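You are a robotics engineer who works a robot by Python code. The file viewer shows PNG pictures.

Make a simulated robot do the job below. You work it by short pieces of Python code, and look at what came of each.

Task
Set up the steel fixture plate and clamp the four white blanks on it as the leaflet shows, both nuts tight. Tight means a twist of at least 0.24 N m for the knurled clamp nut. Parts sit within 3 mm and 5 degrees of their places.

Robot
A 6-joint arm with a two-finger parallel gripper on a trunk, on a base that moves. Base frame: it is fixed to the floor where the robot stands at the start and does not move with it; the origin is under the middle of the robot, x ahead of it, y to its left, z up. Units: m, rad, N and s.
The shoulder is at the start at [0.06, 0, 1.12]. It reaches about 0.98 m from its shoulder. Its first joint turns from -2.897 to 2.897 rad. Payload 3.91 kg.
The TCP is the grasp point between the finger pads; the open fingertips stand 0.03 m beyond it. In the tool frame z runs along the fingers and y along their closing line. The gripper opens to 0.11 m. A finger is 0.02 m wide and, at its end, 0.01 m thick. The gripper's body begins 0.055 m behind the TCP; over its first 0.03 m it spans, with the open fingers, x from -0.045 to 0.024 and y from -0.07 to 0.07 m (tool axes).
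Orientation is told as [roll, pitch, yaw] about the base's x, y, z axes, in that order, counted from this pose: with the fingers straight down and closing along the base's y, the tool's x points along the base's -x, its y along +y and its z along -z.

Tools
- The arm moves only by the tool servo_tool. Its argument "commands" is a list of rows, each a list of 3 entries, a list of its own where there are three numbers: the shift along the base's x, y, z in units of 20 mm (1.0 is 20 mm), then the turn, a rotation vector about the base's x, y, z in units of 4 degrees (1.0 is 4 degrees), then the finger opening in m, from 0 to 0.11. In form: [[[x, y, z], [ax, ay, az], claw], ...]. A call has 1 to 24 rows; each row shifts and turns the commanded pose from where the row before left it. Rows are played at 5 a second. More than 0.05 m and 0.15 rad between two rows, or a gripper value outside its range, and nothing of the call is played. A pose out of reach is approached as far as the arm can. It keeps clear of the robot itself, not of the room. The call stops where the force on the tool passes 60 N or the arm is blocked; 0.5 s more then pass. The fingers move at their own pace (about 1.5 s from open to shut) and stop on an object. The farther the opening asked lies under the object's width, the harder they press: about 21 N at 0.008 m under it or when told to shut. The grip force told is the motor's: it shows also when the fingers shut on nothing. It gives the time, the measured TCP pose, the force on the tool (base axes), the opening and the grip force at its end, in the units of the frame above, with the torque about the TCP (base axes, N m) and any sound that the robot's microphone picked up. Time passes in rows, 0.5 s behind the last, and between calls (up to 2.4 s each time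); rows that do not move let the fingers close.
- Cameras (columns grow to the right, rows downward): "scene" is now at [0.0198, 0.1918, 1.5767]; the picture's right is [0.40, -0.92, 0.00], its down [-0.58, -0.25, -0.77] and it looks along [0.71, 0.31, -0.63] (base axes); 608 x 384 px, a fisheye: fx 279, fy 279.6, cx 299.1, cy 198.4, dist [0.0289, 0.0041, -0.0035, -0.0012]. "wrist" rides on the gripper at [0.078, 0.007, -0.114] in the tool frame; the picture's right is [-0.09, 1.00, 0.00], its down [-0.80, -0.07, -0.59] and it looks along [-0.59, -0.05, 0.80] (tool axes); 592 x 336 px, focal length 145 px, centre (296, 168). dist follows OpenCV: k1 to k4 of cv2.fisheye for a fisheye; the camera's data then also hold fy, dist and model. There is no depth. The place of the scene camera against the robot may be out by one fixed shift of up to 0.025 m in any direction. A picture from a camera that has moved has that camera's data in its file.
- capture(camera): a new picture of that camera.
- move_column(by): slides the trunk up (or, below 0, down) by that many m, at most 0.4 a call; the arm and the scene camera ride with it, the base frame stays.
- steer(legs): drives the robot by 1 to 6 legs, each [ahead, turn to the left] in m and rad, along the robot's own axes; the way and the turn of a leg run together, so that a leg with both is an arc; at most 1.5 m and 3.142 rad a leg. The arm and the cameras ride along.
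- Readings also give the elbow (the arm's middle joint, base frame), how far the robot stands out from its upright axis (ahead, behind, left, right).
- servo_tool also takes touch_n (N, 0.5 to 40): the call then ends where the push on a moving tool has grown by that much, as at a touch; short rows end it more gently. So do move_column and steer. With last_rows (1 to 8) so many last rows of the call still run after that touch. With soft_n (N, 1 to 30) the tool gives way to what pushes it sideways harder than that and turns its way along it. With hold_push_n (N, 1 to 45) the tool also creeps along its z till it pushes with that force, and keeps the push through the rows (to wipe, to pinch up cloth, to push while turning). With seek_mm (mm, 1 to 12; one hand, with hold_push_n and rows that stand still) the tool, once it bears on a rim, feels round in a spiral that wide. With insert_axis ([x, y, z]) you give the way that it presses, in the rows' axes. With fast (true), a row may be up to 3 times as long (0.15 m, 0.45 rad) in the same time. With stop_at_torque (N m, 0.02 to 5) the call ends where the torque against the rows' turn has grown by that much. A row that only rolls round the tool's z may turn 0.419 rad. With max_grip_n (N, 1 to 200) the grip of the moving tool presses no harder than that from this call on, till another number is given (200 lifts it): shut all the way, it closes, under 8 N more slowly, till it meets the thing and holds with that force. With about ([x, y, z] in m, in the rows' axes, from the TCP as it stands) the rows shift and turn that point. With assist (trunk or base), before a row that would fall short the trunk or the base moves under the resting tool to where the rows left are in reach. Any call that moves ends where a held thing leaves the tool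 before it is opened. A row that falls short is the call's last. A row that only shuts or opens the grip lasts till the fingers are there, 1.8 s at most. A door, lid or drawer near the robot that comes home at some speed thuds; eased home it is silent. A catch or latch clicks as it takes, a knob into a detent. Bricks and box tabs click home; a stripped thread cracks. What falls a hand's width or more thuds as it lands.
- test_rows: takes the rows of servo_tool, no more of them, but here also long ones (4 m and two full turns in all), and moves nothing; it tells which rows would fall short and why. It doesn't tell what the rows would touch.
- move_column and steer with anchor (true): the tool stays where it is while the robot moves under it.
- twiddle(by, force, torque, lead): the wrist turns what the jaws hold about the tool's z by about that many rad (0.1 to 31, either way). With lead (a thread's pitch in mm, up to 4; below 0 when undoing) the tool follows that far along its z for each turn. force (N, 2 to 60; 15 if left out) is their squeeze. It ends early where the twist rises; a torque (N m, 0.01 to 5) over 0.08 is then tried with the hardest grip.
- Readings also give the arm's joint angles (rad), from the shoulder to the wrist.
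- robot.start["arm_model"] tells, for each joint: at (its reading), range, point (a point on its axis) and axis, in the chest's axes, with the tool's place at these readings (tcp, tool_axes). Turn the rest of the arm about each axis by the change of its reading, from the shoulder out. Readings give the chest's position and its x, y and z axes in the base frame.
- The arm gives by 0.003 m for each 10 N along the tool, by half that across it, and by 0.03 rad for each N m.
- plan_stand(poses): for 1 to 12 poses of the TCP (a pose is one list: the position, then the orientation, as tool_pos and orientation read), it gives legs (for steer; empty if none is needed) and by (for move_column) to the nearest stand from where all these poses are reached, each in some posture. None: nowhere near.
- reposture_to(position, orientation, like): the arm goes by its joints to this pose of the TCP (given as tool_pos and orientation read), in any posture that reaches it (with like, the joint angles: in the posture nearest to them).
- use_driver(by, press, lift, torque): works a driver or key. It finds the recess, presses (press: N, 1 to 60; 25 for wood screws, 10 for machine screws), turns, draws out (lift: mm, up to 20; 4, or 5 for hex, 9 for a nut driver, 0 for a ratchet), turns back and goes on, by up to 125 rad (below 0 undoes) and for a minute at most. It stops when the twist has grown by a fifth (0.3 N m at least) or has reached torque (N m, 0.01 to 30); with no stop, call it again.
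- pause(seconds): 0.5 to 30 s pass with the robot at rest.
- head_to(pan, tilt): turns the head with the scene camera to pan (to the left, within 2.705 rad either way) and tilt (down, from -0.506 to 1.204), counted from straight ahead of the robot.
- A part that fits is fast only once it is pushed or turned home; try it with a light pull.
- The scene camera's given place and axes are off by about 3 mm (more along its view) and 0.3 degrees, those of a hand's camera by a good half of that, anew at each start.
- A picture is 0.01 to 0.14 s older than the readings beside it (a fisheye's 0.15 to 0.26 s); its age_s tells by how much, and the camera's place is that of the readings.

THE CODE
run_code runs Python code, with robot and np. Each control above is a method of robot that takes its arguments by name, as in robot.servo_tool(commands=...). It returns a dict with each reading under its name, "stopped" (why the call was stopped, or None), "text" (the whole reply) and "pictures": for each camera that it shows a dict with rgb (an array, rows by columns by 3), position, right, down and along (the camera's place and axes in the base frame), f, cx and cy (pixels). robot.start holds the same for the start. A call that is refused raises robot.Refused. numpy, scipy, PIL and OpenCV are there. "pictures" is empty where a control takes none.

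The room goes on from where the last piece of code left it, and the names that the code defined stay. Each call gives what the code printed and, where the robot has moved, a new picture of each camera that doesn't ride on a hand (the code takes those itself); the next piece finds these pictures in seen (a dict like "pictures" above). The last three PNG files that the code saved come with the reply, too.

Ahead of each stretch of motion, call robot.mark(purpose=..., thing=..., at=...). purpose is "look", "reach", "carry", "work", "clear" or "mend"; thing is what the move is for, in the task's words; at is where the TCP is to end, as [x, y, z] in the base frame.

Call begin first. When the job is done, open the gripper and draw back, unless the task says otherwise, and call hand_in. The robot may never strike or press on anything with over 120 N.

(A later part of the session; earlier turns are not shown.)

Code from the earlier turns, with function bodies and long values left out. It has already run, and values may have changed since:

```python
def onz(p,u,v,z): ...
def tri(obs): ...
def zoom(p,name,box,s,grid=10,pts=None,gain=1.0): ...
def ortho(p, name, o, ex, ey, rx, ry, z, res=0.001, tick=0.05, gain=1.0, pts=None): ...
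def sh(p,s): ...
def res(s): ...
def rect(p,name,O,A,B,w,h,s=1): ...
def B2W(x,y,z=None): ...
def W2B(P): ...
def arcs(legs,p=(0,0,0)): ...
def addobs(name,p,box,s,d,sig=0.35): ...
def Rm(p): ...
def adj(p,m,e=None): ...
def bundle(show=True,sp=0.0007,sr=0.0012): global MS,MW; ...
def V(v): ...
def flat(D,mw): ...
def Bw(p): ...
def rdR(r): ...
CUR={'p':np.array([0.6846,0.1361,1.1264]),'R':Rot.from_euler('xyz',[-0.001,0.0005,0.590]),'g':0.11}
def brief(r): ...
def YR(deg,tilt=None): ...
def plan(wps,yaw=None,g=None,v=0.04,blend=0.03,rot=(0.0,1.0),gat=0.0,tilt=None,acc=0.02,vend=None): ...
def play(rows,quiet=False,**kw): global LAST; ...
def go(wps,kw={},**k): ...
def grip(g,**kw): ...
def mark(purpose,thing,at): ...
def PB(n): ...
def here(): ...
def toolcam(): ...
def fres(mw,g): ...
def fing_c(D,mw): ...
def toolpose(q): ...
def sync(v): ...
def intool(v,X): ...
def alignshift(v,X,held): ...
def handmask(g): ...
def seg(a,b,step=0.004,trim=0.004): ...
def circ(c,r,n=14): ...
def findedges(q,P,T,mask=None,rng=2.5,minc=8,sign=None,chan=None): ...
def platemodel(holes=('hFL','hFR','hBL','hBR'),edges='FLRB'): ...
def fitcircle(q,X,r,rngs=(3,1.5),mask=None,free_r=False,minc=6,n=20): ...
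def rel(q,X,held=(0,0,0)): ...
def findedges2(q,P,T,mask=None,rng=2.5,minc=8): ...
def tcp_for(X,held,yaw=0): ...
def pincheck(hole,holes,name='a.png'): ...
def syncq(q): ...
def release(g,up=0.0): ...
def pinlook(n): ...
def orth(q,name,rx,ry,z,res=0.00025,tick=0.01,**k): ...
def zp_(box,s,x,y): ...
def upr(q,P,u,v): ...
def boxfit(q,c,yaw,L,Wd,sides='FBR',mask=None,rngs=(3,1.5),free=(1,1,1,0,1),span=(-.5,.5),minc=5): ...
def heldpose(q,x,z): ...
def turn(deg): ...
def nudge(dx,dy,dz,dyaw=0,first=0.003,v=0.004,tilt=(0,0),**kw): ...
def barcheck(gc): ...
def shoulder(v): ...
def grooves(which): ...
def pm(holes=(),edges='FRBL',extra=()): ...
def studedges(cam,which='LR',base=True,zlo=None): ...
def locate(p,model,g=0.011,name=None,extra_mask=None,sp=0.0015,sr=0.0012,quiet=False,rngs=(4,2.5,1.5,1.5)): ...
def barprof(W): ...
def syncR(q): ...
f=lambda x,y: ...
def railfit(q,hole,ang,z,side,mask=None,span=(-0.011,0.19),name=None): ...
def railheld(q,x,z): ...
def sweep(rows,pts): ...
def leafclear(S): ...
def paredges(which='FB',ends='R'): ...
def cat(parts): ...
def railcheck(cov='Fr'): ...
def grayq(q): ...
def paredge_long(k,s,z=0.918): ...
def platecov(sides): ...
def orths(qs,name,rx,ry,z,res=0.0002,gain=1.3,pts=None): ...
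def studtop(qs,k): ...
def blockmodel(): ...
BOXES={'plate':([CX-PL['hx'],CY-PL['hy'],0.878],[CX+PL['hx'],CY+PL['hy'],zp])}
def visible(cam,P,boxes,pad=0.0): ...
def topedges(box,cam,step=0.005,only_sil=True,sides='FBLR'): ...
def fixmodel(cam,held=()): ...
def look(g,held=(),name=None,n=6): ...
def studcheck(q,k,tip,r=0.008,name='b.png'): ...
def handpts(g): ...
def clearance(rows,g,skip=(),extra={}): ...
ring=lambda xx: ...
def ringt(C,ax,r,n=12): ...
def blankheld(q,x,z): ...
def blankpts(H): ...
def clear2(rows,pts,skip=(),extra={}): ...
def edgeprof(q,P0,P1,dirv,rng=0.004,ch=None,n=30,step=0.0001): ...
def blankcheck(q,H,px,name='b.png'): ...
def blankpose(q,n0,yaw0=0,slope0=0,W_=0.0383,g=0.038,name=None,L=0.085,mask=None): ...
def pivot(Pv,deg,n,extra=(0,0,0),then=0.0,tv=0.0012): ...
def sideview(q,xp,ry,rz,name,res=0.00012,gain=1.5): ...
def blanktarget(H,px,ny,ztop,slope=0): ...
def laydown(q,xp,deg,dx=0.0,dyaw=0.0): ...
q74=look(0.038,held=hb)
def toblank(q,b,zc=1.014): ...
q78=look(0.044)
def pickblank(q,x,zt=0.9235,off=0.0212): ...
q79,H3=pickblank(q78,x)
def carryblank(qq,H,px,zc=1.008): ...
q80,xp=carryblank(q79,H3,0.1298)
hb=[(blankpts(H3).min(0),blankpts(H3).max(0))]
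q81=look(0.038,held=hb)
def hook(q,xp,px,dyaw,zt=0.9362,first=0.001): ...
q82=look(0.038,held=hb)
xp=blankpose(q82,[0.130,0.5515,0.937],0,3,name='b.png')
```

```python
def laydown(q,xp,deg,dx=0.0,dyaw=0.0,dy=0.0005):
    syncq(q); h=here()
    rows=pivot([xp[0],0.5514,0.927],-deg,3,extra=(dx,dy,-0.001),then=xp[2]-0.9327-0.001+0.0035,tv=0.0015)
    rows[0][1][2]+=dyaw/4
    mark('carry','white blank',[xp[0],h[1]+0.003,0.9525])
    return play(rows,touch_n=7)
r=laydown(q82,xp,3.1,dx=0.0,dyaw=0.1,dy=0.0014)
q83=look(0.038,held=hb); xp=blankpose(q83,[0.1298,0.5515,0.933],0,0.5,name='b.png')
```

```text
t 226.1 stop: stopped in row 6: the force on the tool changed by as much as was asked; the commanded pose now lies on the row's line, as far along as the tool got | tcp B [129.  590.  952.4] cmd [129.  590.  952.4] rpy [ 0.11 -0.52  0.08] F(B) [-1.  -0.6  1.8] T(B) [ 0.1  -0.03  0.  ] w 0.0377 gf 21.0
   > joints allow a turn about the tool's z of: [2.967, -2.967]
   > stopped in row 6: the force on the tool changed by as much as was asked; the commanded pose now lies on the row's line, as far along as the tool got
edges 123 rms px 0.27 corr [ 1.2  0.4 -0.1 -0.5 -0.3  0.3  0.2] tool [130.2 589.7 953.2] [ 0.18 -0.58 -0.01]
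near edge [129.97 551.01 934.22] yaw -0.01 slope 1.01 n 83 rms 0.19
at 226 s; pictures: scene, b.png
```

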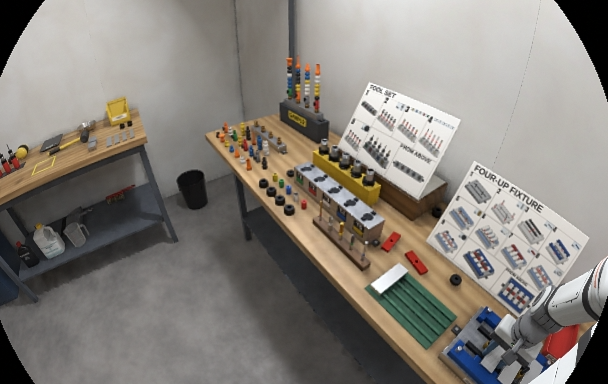

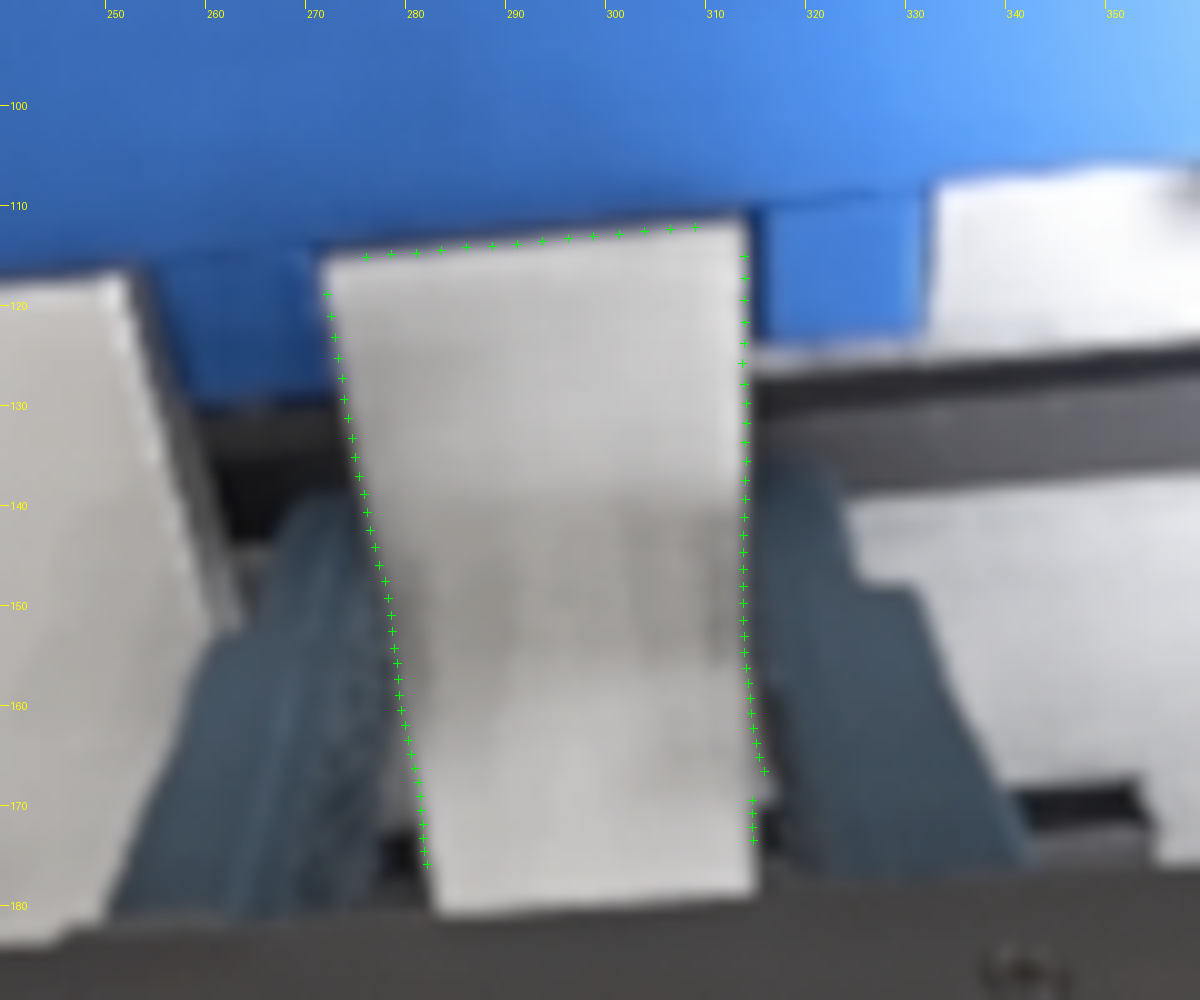

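```python
BOXES['blank2']=([0.1109,0.5513,0.920],[0.1489,0.6715,0.9327])
x4,_=boxfit(grayq(q78),[-0.215,0.5778,0.904],90.9,0.120,0.0383,sides='FBL',mask=handmask(0.044))
q84,x=toblank(q83,(x4[0],x4[1],np.degrees(x4[2])-90))
sideview(q84,0.1109,(0.535,0.69),(0.895,0.95),'a.png')
```

```text
box [-216.13  577.38] yaw 90.86 L,W [120.   38.4] n 53 rms 0.14
{'blank2': 2.8, 'sleeveL': 4.3, 'blank3': 6.2, 'parF': 7.3, 'studL': 8.3} lowest 913.5 leaflet 215
14
t 230.1 stop: None | tcp B [-217.6  554.8  941.4] cmd [-216.1  555.4  942.5] rpy [0.06 0.4  0.94] F(B) [-0.6  0.9 -0.7] T(B) [-0.06 -0.01  0.01] w 0.0438 gf 0.0
   > joints allow a turn about the tool's z of: [2.094, -3.84]
edges 132 rms px 0.44 corr [ 0.5 -0.1 -0.3 -0.   0.2  0.1  0.1] tool [-216.1  555.6  942.1] [0.1  0.33 0.85]
box [-216.92  577.64] yaw 90.96 L,W [120.   38.6] n 46 rms 0.11
at 230 s; pictures: scene, b.png, a.png
```

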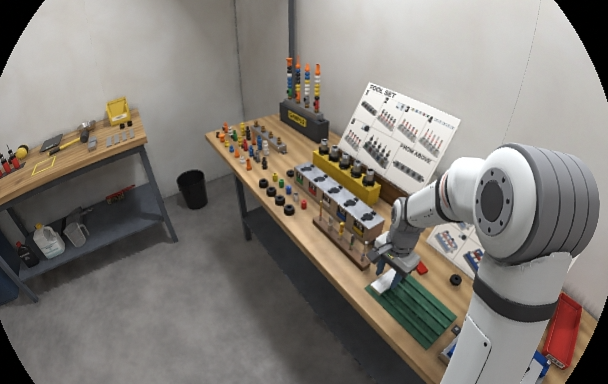

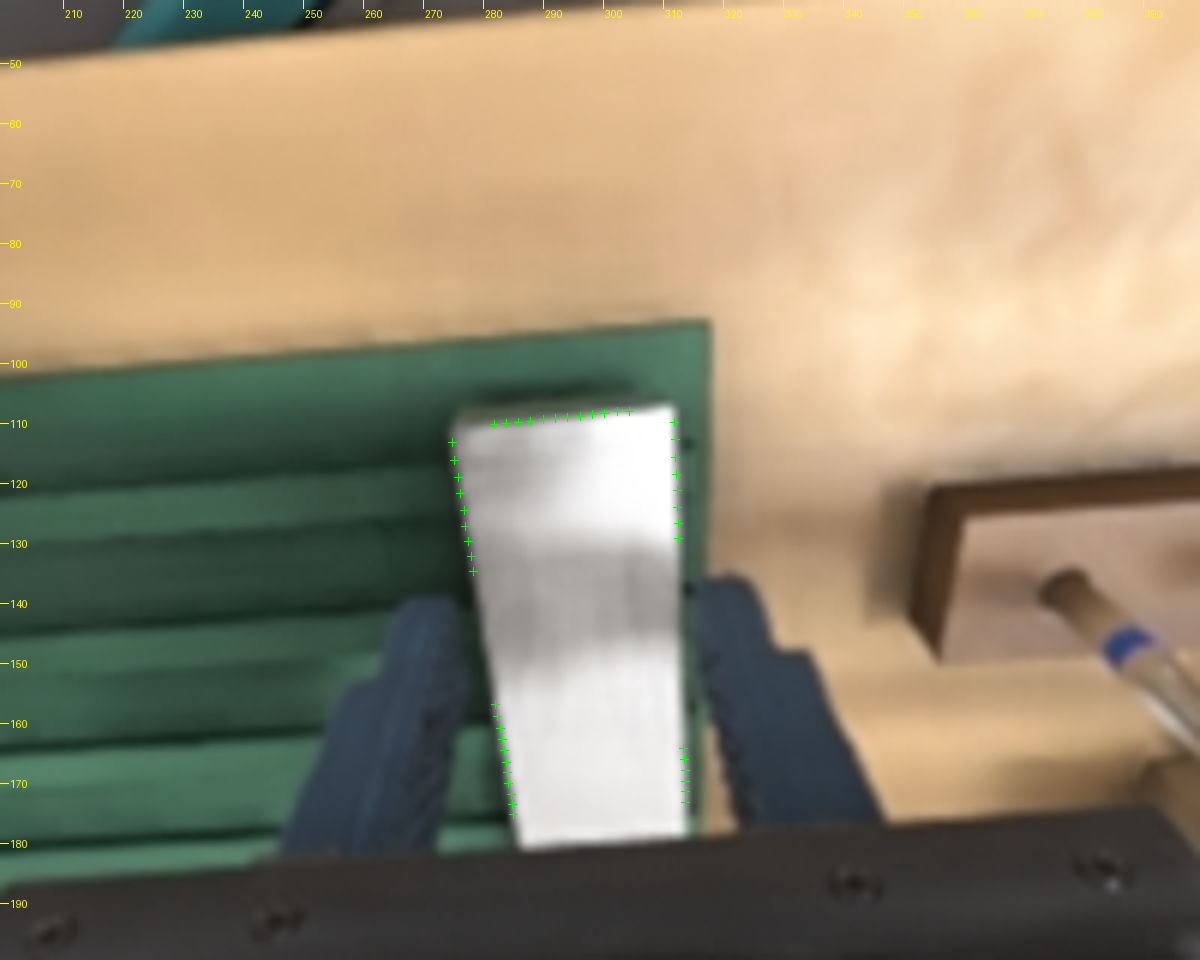

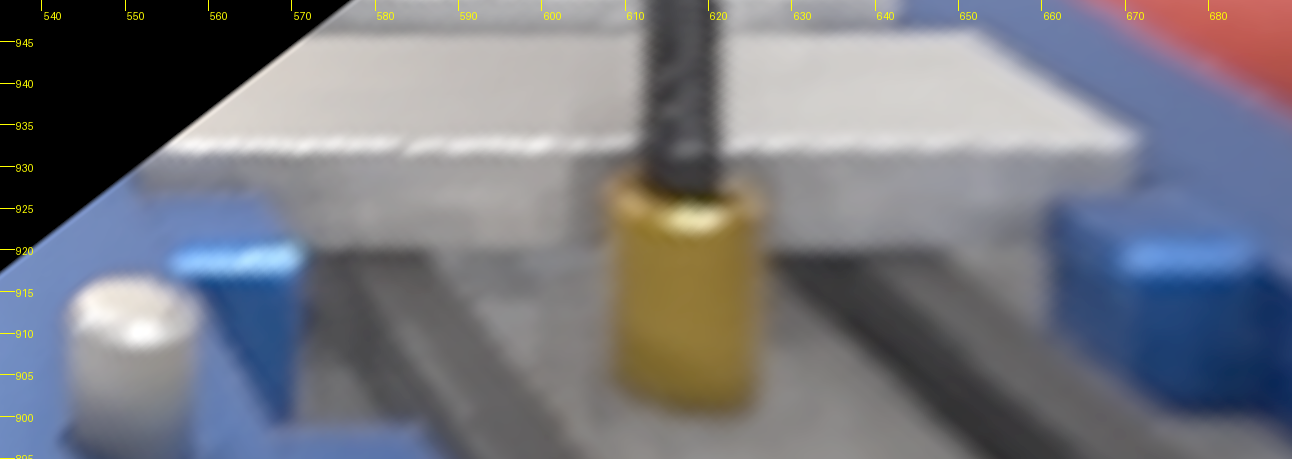

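```python
q85,H4=pickblank(q84,x,zt=0.9242); print(np.round(H4[0]*1000,1))
xm=blankpose(q85,W2B(toolpose(q85)[0]+toolpose(q85)[1]@H4[0]),0.9,0)
q86,xp=carryblank(q85,H4,0.0714)
```

```text
t 231.5 stop: None | tcp B [-218.3  555.   925. ] cmd [-216.6  556.4  924.2] rpy [-0.17 -0.06  0.89] F(B) [ 0.3 -0.3 -0.2] T(B) [0.02 0.03 0.02] w 0.0438 gf 0.0
   > joints allow a turn about the tool's z of: [2.094, -3.84]
t 232.4 stop: None | tcp B [-218.5  555.1  924.8] cmd [-216.6  556.4  924.2] rpy [-0.17 -0.06  0.89] F(B) [ 0.2 -0.4  2. ] T(B) [-0.07  0.03  0.02] w 0.0375 gf 21.4
   > mean force: [-0.1, -0.22, 0.13]
   > joints allow a turn about the tool's z of: [2.094, -3.84]
edges 100 rms px 0.47 corr [ 1.2  2.5 -0.4 -0.2 -0.3  0.7  0.2] tool [-217.1  556.2  924.2] [-0.15 -0.04  0.84]
box [-217.09  577.65] yaw 90.76 L,W [120.   38.2] n 26 rms 0.09
[38.6 -0.1 20.1]
near edge [-216.32  517.86  903.32] yaw 0.9 slope 1.17 n 84 rms 0.11
{'studL': 5.6, 'sleeveL': 8.2, 'blank2': 11.2, 'parF': 17.5, 'toothF-2': 19.0} lowest 896.6 leaflet 218
held {'toothF-2': 4.5, 'railF': 5.0, 'toothF-1': 5.0, 'sleeveL': 5.6, 'studL': 6.7}
17 [ 71.2 590.9 967. ]
t 234.5 stop: stopped in row 9: the held thing left the tool; the commanded pose is now the measured one | tcp B [-133.   565.1  987.4] cmd [-133.   565.1  987.4] rpy [ 0.29 -0.92  1.  ] F(B) [ 0.2  0.3 -0.5] T(B) [-0.01  0.04 -0.02] w 0.0 gf 16.9
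   > joints allow a turn about the tool's z of: [2.269, -3.665]
   > stopped in row 9: the held thing left the tool; the commanded pose is now the measured one
Traceback (most recent call last):
  File "code121", line 3, in <module>
    q86,xp=carryblank(q85,H4,0.0714)
           ~~~~~~~~~~^^^^^^^^^^^^^^^
  File "code115", line 6, in carryblank
    mark('carry','white blank',[T[0],T[1]-0.001,0.952]); r=play(rows); assert not r['stopped']
                                                                              ^^^^^^^^^^^^^^^^
AssertionError
at 234 s; pictures: scene, b.png
```

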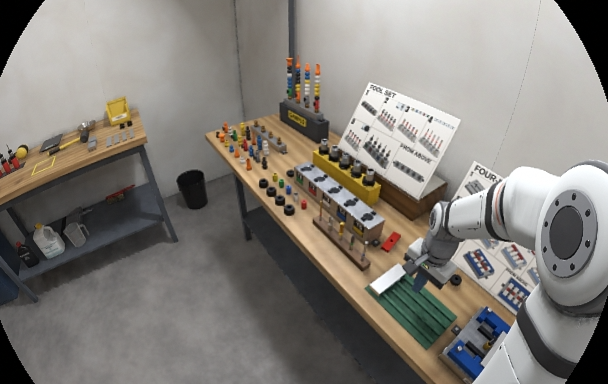

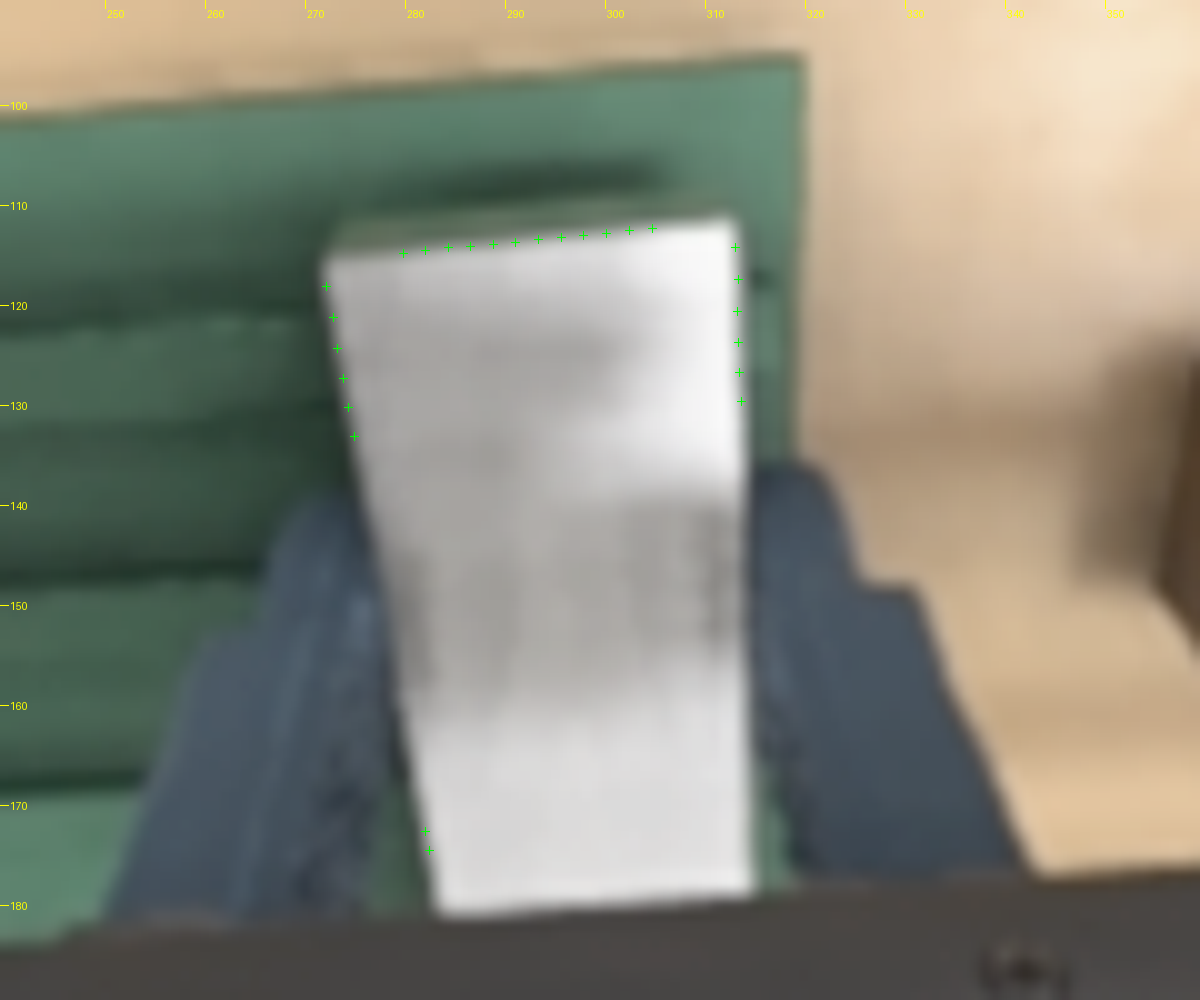

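```python
q86=look(0.0)
x4,E4=boxfit(grayq(q86),[-0.2165,0.5778,0.904],90.9,0.120,0.0383,sides='FBLR',mask=handmask(0.0),rngs=(8,4,1.5))
zoom(q86,'b.png',(280,40,440,190),7,10,pts=E4)
zoom(q86,'a.png',(255,120,335,190),14,10,gain=1.8)
zoom(q84,'c.png',(240,120,350,190),11,10,gain=2.0)
```

```text
edges 217 rms px 0.3 corr [-0.4  2.5  0.8 -0.5 -0.9  0.9  0.1] tool [-131.5  566.   987.8] [ 0.33 -1.03  0.9 ]
box [-216.12  575.13] yaw 90.56 L,W [120.   38.9] n 104 rms 0.16
at 234 s; pictures: b.png, a.png, c.png
```

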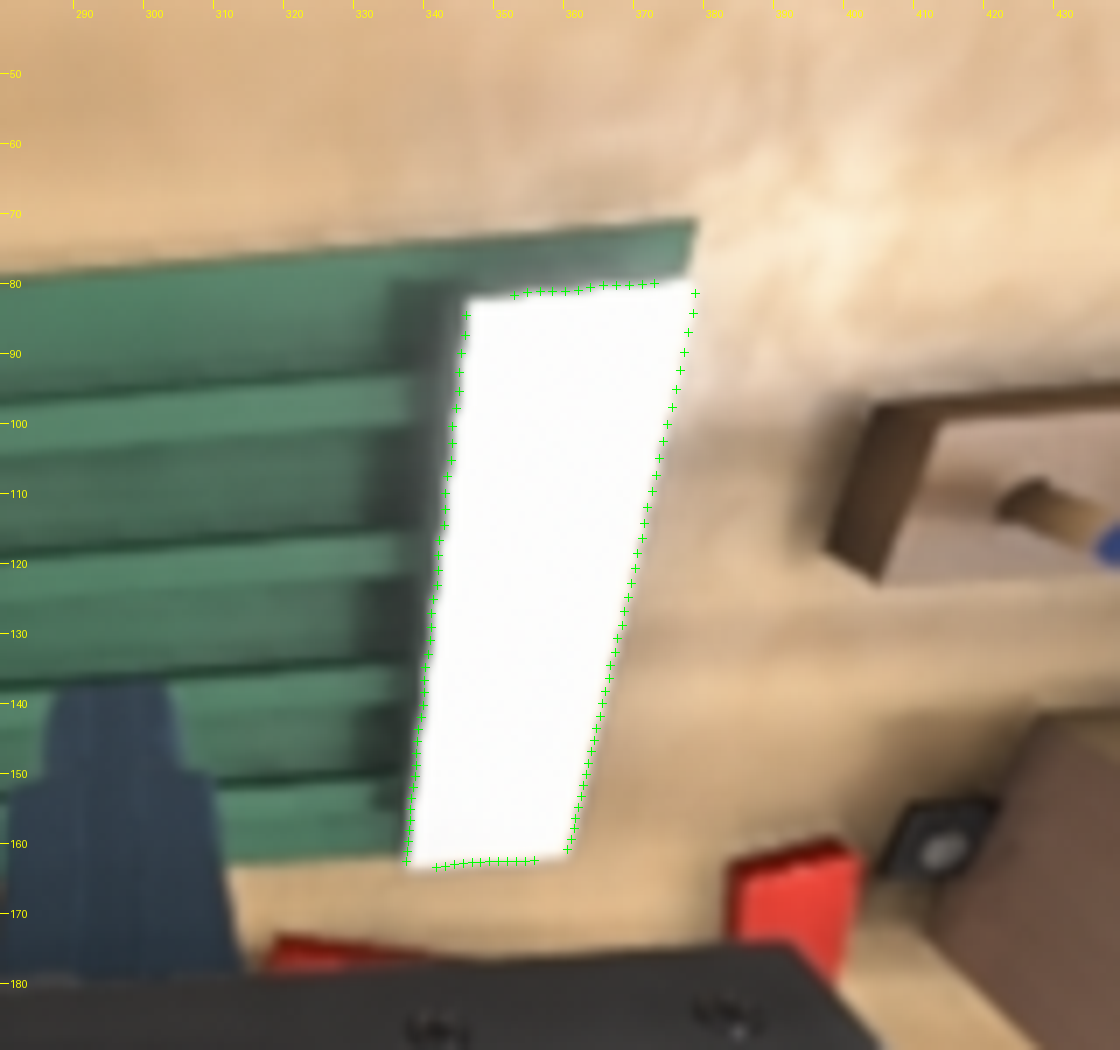

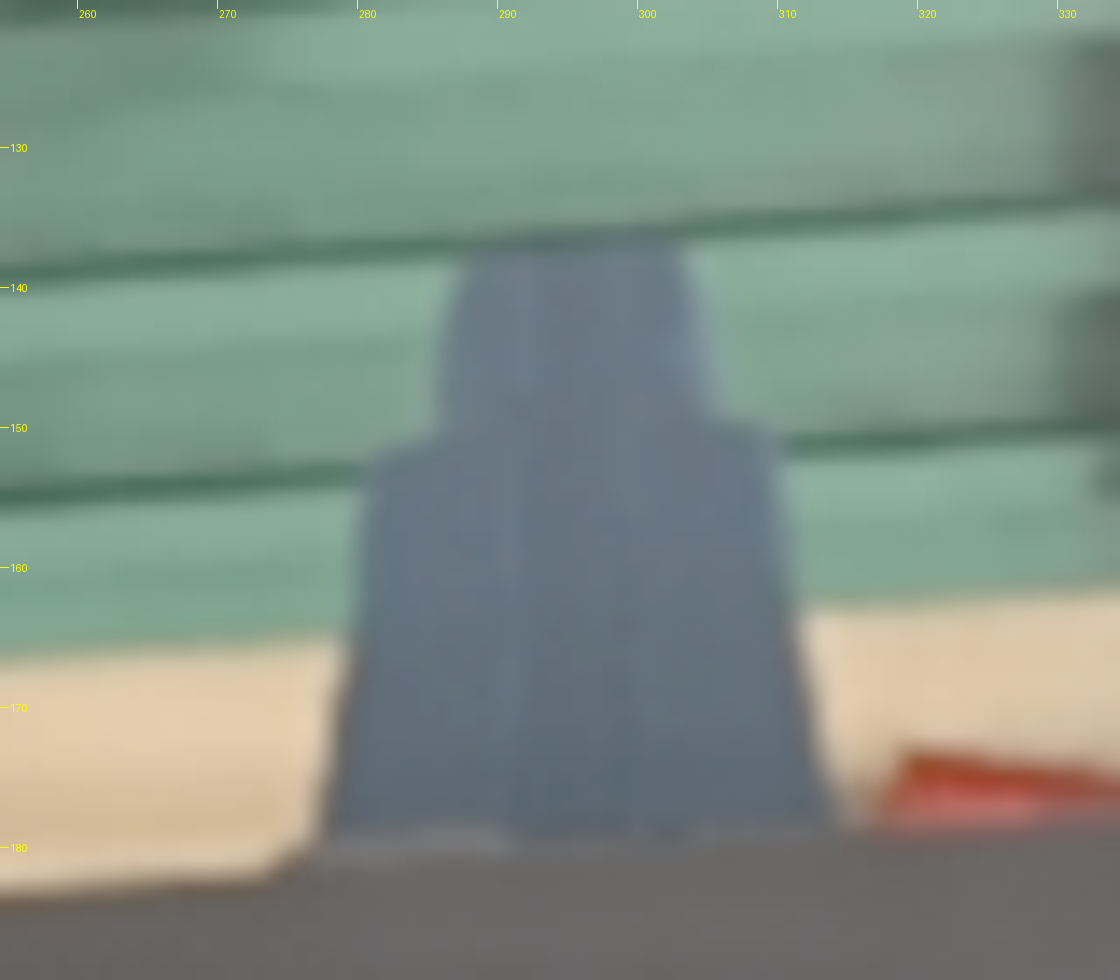

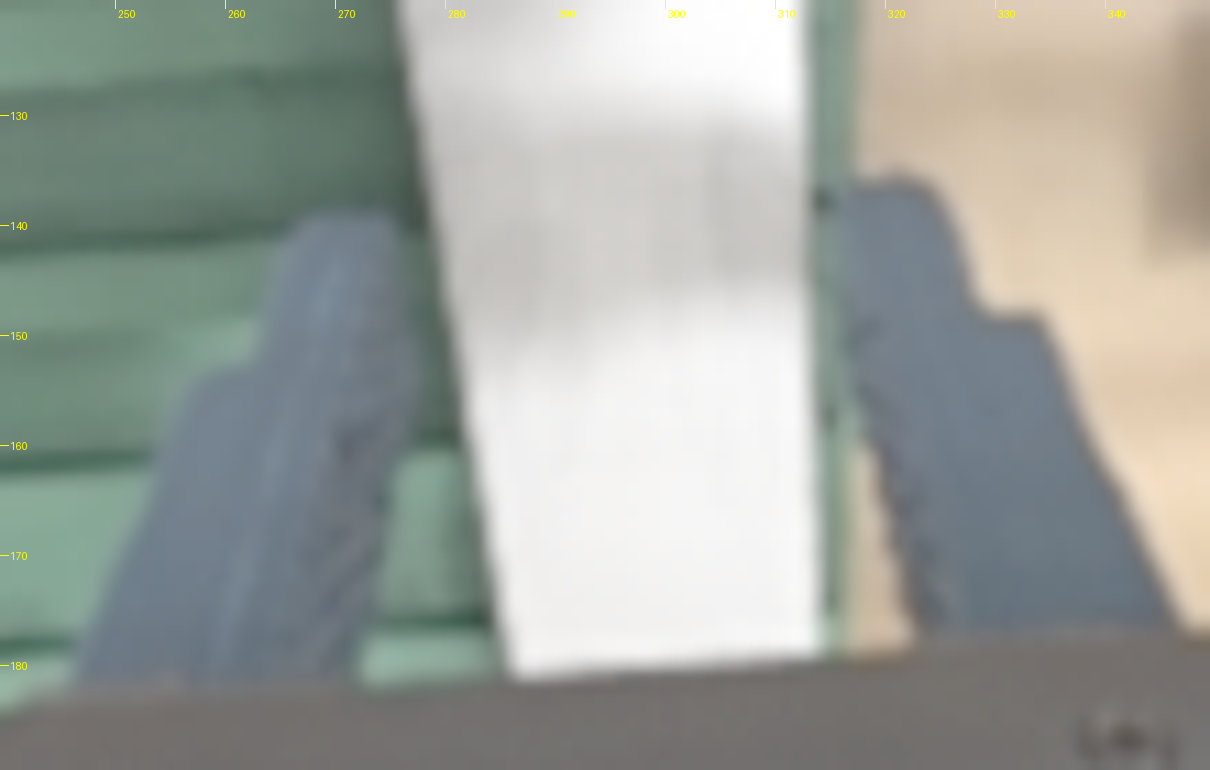

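```python
syncq(q86); syncR(q86); h=here(); CUR['g']=0.044
u=np.array([np.cos(x4[2]),np.sin(x4[2])]); gp=x4[:2]+[0.0003,0]-0.0208*u
rows=plan([[gp[0],gp[1],0.98],[gp[0],gp[1],0.9425]],yaw=np.degrees(x4[2])-90,g=0.044,v=0.03,blend=0.025,rot=(0,0.7)); print(len(rows))
mark('mend','white blank',[gp[0],gp[1],0.9225]); play(rows)
q87=look(0.044); x,E=boxfit(grayq(q87),[x4[0],x4[1],0.904],np.degrees(x4[2]),0.120,0.0383,sides='FBL',mask=handmask(0.044))
assert np.linalg.norm(x[:2]-x4[:2])<0.003
q88,H4=pickblank(q87,x,zt=0.9222,off=0.0206); print(np.round(H4[0]*1000,1))
xm=blankpose(q88,W2B(toolpose(q88)[0]+toolpose(q88)[1]@H4[0]),0.6,0)
```

```text
5
t 235.8 stop: None | tcp B [-216.9  555.1  940.8] cmd [-215.6  554.3  942.5] rpy [0.06 0.29 0.48] F(B) [ 0.1 -0.4  0.1] T(B) [-0.01  0.02  0.01] w 0.0442 gf 0.0
   > joints allow a turn about the tool's z of: [2.094, -3.84]
edges 128 rms px 0.37 corr [ 0.2  1.2 -1.   0.5  0.7  0.3  0.2] tool [-215.7  554.7  943. ] [0.01 0.28 0.39]
box [-217.98  574.88] yaw 90.49 L,W [120.   38.6] n 51 rms 0.07
t 237.2 stop: None | tcp B [-219.5  553.9  922.4] cmd [-217.8  554.3  922.2] rpy [-0.17 -0.17  1.  ] F(B) [-0.1  0.3  1.7] T(B) [ 0.04  0.04 -0.05] w 0.0443 gf 0.4
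   > joints allow a turn about the tool's z of: [2.094, -3.84]
t 238.2 stop: None | tcp B [-219.7  553.8  922.3] cmd [-217.8  554.3  922.2] rpy [-0.06 -0.29  1.  ] F(B) [-0.1 -1.   0.1] T(B) [ 0.03  0.01 -0.03] w 0.0379 gf 20.7
   > mean force: [-0.19, -0.02, 1.2]
   > joints allow a turn about the tool's z of: [2.094, -3.84]
edges 99 rms px 0.4 corr [ 0.7  1.2 -0.  -0.3 -0.2  0.6  0.2] tool [-218.7  553.9  922.4] [-0.07 -0.18  0.9 ]
box [-219.02  574.78] yaw 90.67 L,W [120.   38.2] n 24 rms 0.03
[39.2  0.2 18.3]
near edge [-218.38  514.97  903.39] yaw 0.28 slope 0.36 n 84 rms 0.11
at 238 s; pictures: scene, b.png
```

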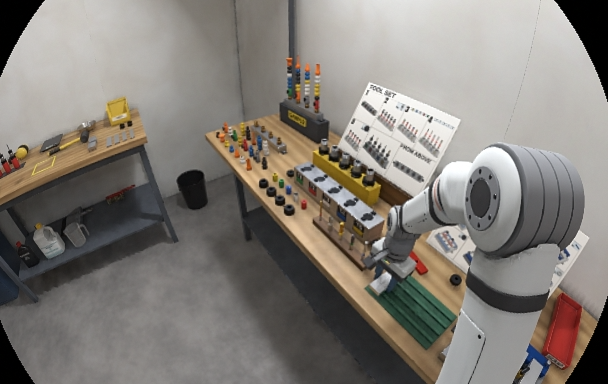

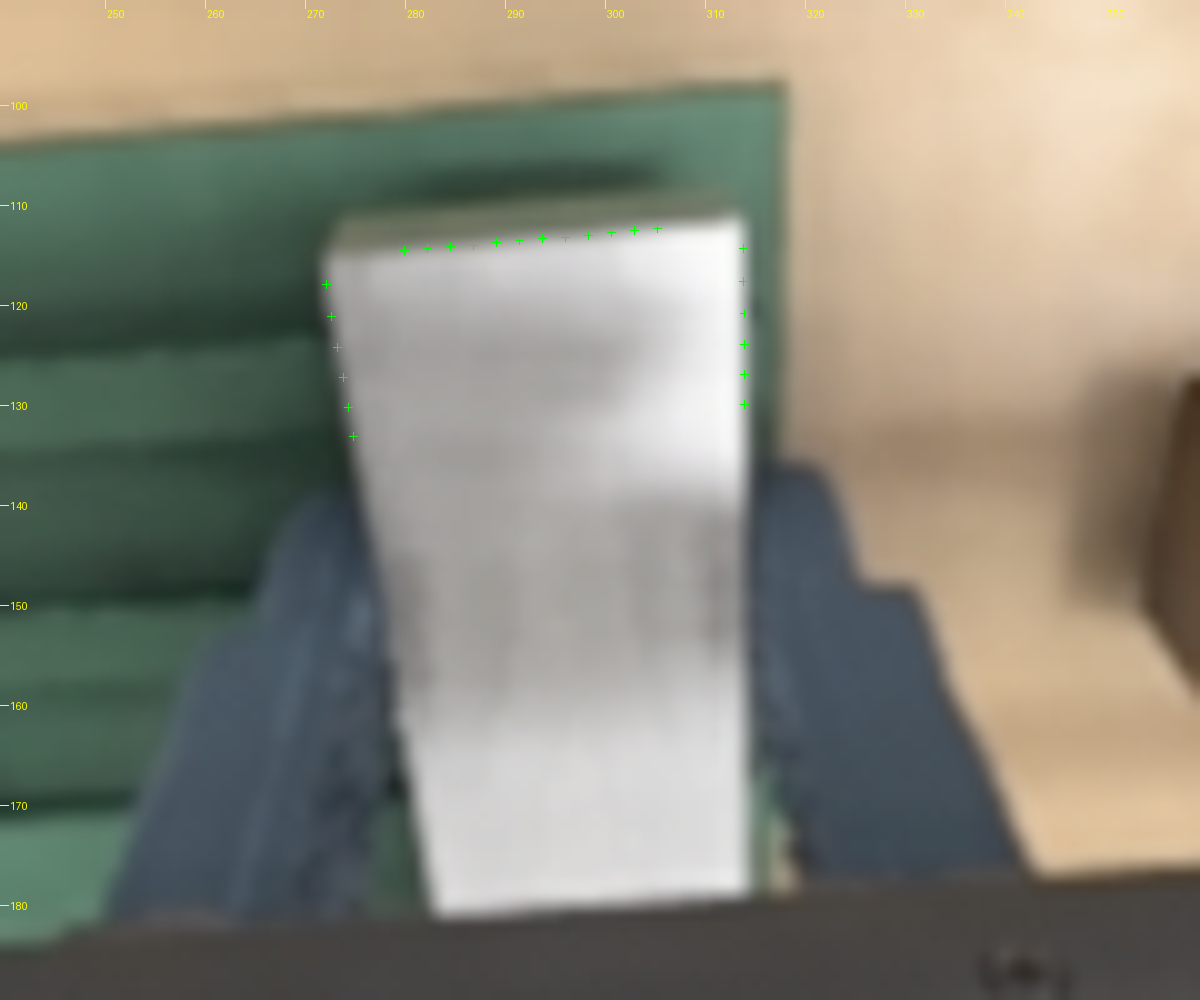

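```python
syncq(q88); syncR(q88); h=here()
mark('carry','white blank',[0.0718,0.590,0.952])
r=play([[[0,0,d/0.02],[0,0,0],0.0] for d in (0.003,0.006,0.006)])
q89=look(0.038); t,R=toolpose(q89); n=W2B(t+R@H4[0]); xp=blankpose(q89,n,0.6,0,name='a.png'); print('by grip',np.round(n*1000,1))
if abs(xp[2]-n[2])<0.0015 and abs(np.degrees(xp[4]))<2:
    q90,xp=carryblank(q89,H4,0.0716)
```

```text
t 239.2 stop: None | tcp B [-218.7  553.5  936.1] cmd [-218.7  553.9  937.4] rpy [-0.06 -0.17  1.  ] F(B) [-0.5  0.7 -1.2] T(B) [-0.01 -0.    0.  ] w 0.0379 gf 21.2
   > joints allow a turn about the tool's z of: [2.094, -3.84]
edges 119 rms px 0.49 corr [ 1.2  1.8 -0.2  0.2  0.2  0.7  0.1] tool [-218.   553.8  936.2] [-0.21 -0.18  0.87]
near edge [-217.62  515.13  916.99] yaw 0.28 slope 0.11 n 84 rms 0.11
by grip [-217.6  514.7  917.8]
{'studL': 4.8, 'sleeveL': 6.4, 'blank2': 10.1, 'parF': 15.7, 'toothF-2': 18.8} lowest 908.5 leaflet 217
held {'toothF-2': 4.5, 'toothF-1': 4.9, 'railF': 5.0, 'sleeveL': 5.5, 'studL': 6.5}
17 [ 71.6 591.5 965.3]
t 243.1 stop: None | tcp B [ 69.5 589.2 965.6] cmd [ 71.6 591.5 965.3] rpy [ 0.11 -3.5   0.2 ] F(B) [-0.2  1.  -2. ] T(B) [-0.07  0.01  0.  ] w 0.0379 gf 20.6
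   > joints allow a turn about the tool's z of: [2.793, -3.142]
edges 154 rms px 0.25 corr [ 1.1  0.6 -0.4 -0.7 -0.4  0.2  0.2] tool [ 71.  589.4 966.5] [ 0.23 -3.55  0.05]
by grip [ 70.72 551.4  945.86]
near edge [ 70.93 551.88 944.2 ] yaw -0.2 slope 5.11 n 79 rms 0.16
at 243 s; pictures: scene, a.png, b.png
```

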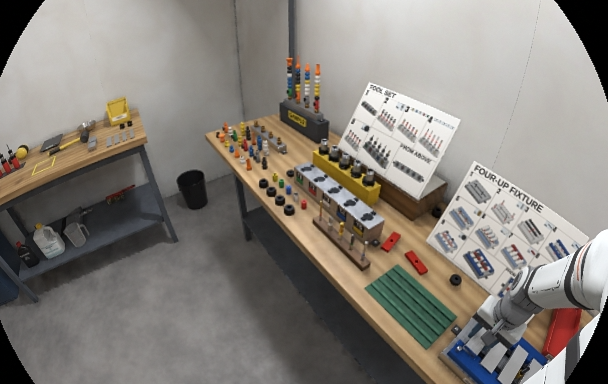

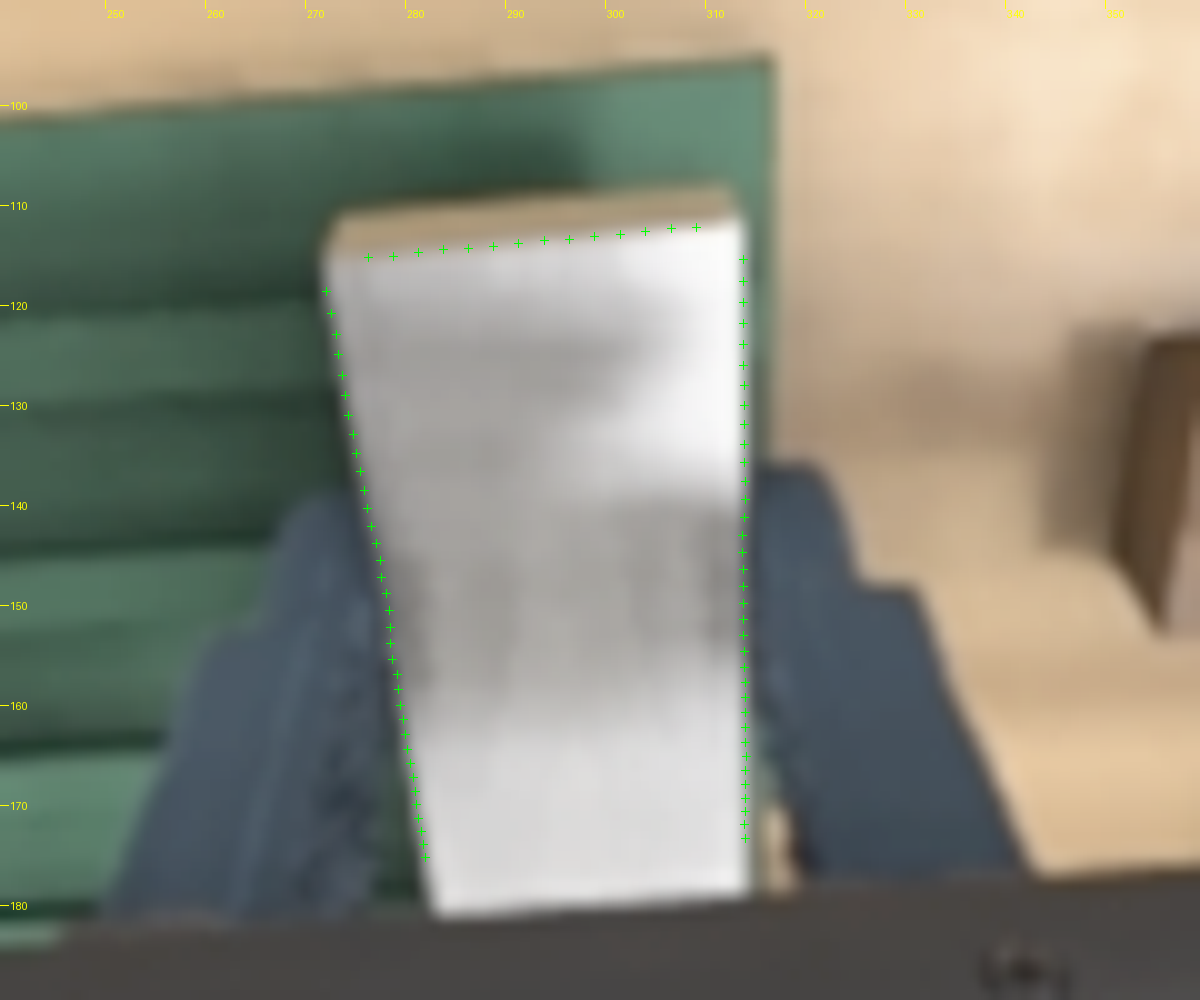

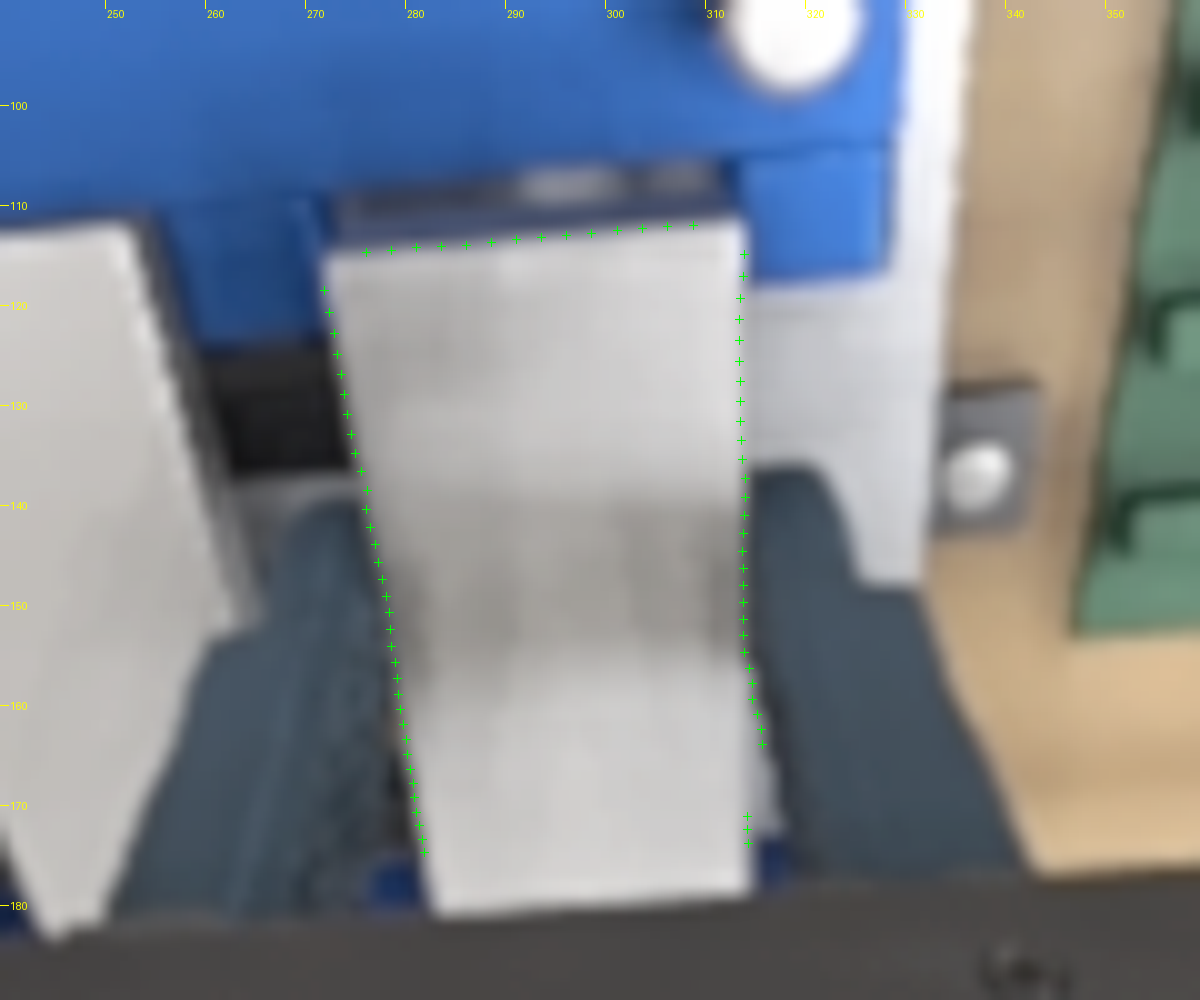

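```python
xp=np.array([0.07085,0.5516,0.945,0,0])
r=hook(q90,xp,0.0719,0.4,zt=0.9368,first=0.002)
hb=[(blankpts(H4).min(0),blankpts(H4).max(0))]
q91=look(0.038,held=hb); t,R=toolpose(q91); n=W2B(t+R@H4[0]); print('by grip',np.round(n*1000,1)); xp=blankpose(q91,n,0,3.5,name='b.png',L=0.055)
```

```text
8
t 244.5 stop: stopped in row 5: the force on the tool changed by as much as was asked; the commanded pose now lies on the row's line, as far along as the tool got | tcp B [ 70.3 591.3 959.7] cmd [ 70.3 591.3 959.7] rpy [ 0.17 -3.44  0.54] F(B) [ 0.7  0.5 -1.6] T(B) [-0.05 -0.05  0.01] w 0.0379 gf 21.3
   > joints allow a turn about the tool's z of: [2.793, -3.142]
   > stopped in row 5: the force on the tool changed by as much as was asked; the commanded pose now lies on the row's line, as far along as the tool got
edges 148 rms px 0.26 corr [ 1.2  0.4 -0.4 -0.7 -0.4  0.2  0.2] tool [ 72.1 591.1 959.3] [ 0.18 -3.48  0.51]
by grip [ 72.2 553.1 938.7]
near edge [ 72.38 553.44 937.87] yaw 0.38 slope 3.0 n 66 rms 0.14
at 244 s; pictures: scene, b.png
```

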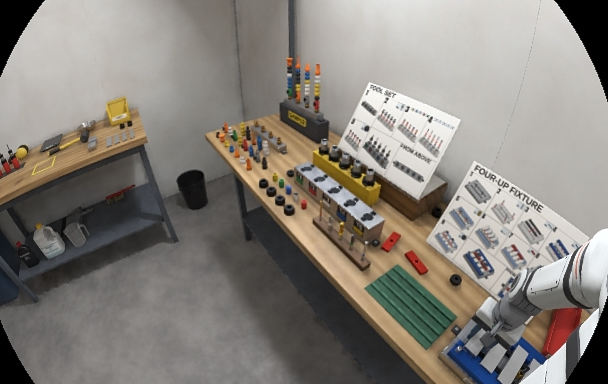

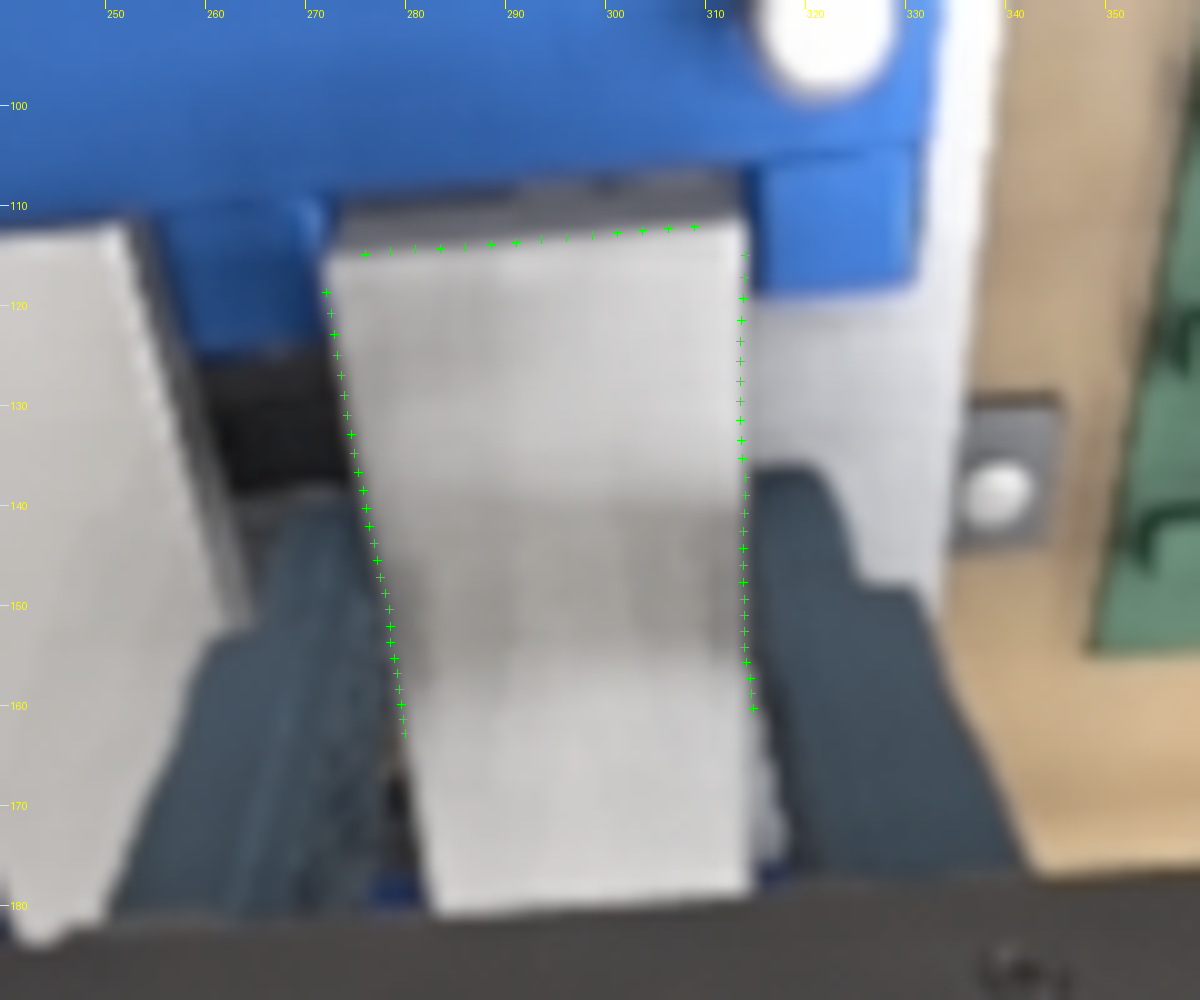

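```python
syncq(q91); h=here()
mark('carry','white blank',[0.0718,h[1]-0.0025,h[2]-0.001])
rows=[[[float(a) for a in Bw(d)/0.02],[0,0,0],0.0] for d in ([-0.0004,-0.0008,0],[0,-0.0008,-0.0004],[0,-0.0008,-0.0004],[0,-0.0008,0],[0,-0.0008,0],[0,-0.0005,0])]
r=play(rows,touch_n=3)
q92=look(0.038,held=hb); t,R=toolpose(q92); n=W2B(t+R@H4[0]); print('by grip',np.round(n*1000,1)); xp=blankpose(q92,n,0,3.5,name='b.png',L=0.052)
```

```text
t 246.2 stop: stopped in row 6: the force on the tool changed by as much as was asked; the commanded pose now lies on the row's line, as far along as the tool got | tcp B [ 70.  588.4 956.2] cmd [ 70.  588.4 956.2] rpy [ 0.23 -3.44  0.48] F(B) [ 0.1  0.6 -2. ] T(B) [-0.01  0.02  0.03] w 0.0379 gf 21.2
   > joints allow a turn about the tool's z of: [2.793, -3.142]
   > stopped in row 6: the force on the tool changed by as much as was asked; the commanded pose now lies on the row's line, as far along as the tool got
edges 145 rms px 0.21 corr [ 0.8  0.9 -0.  -0.8 -0.3  1.5  0.2] tool [ 71.9 588.6 956.4] [ 0.07 -3.52  0.46]
by grip [ 72.  550.6 935.7]
near edge [ 72.01 550.57 935.51] yaw 0.08 slope 1.95 n 64 rms 0.15
at 246 s; pictures: scene, b.png
```

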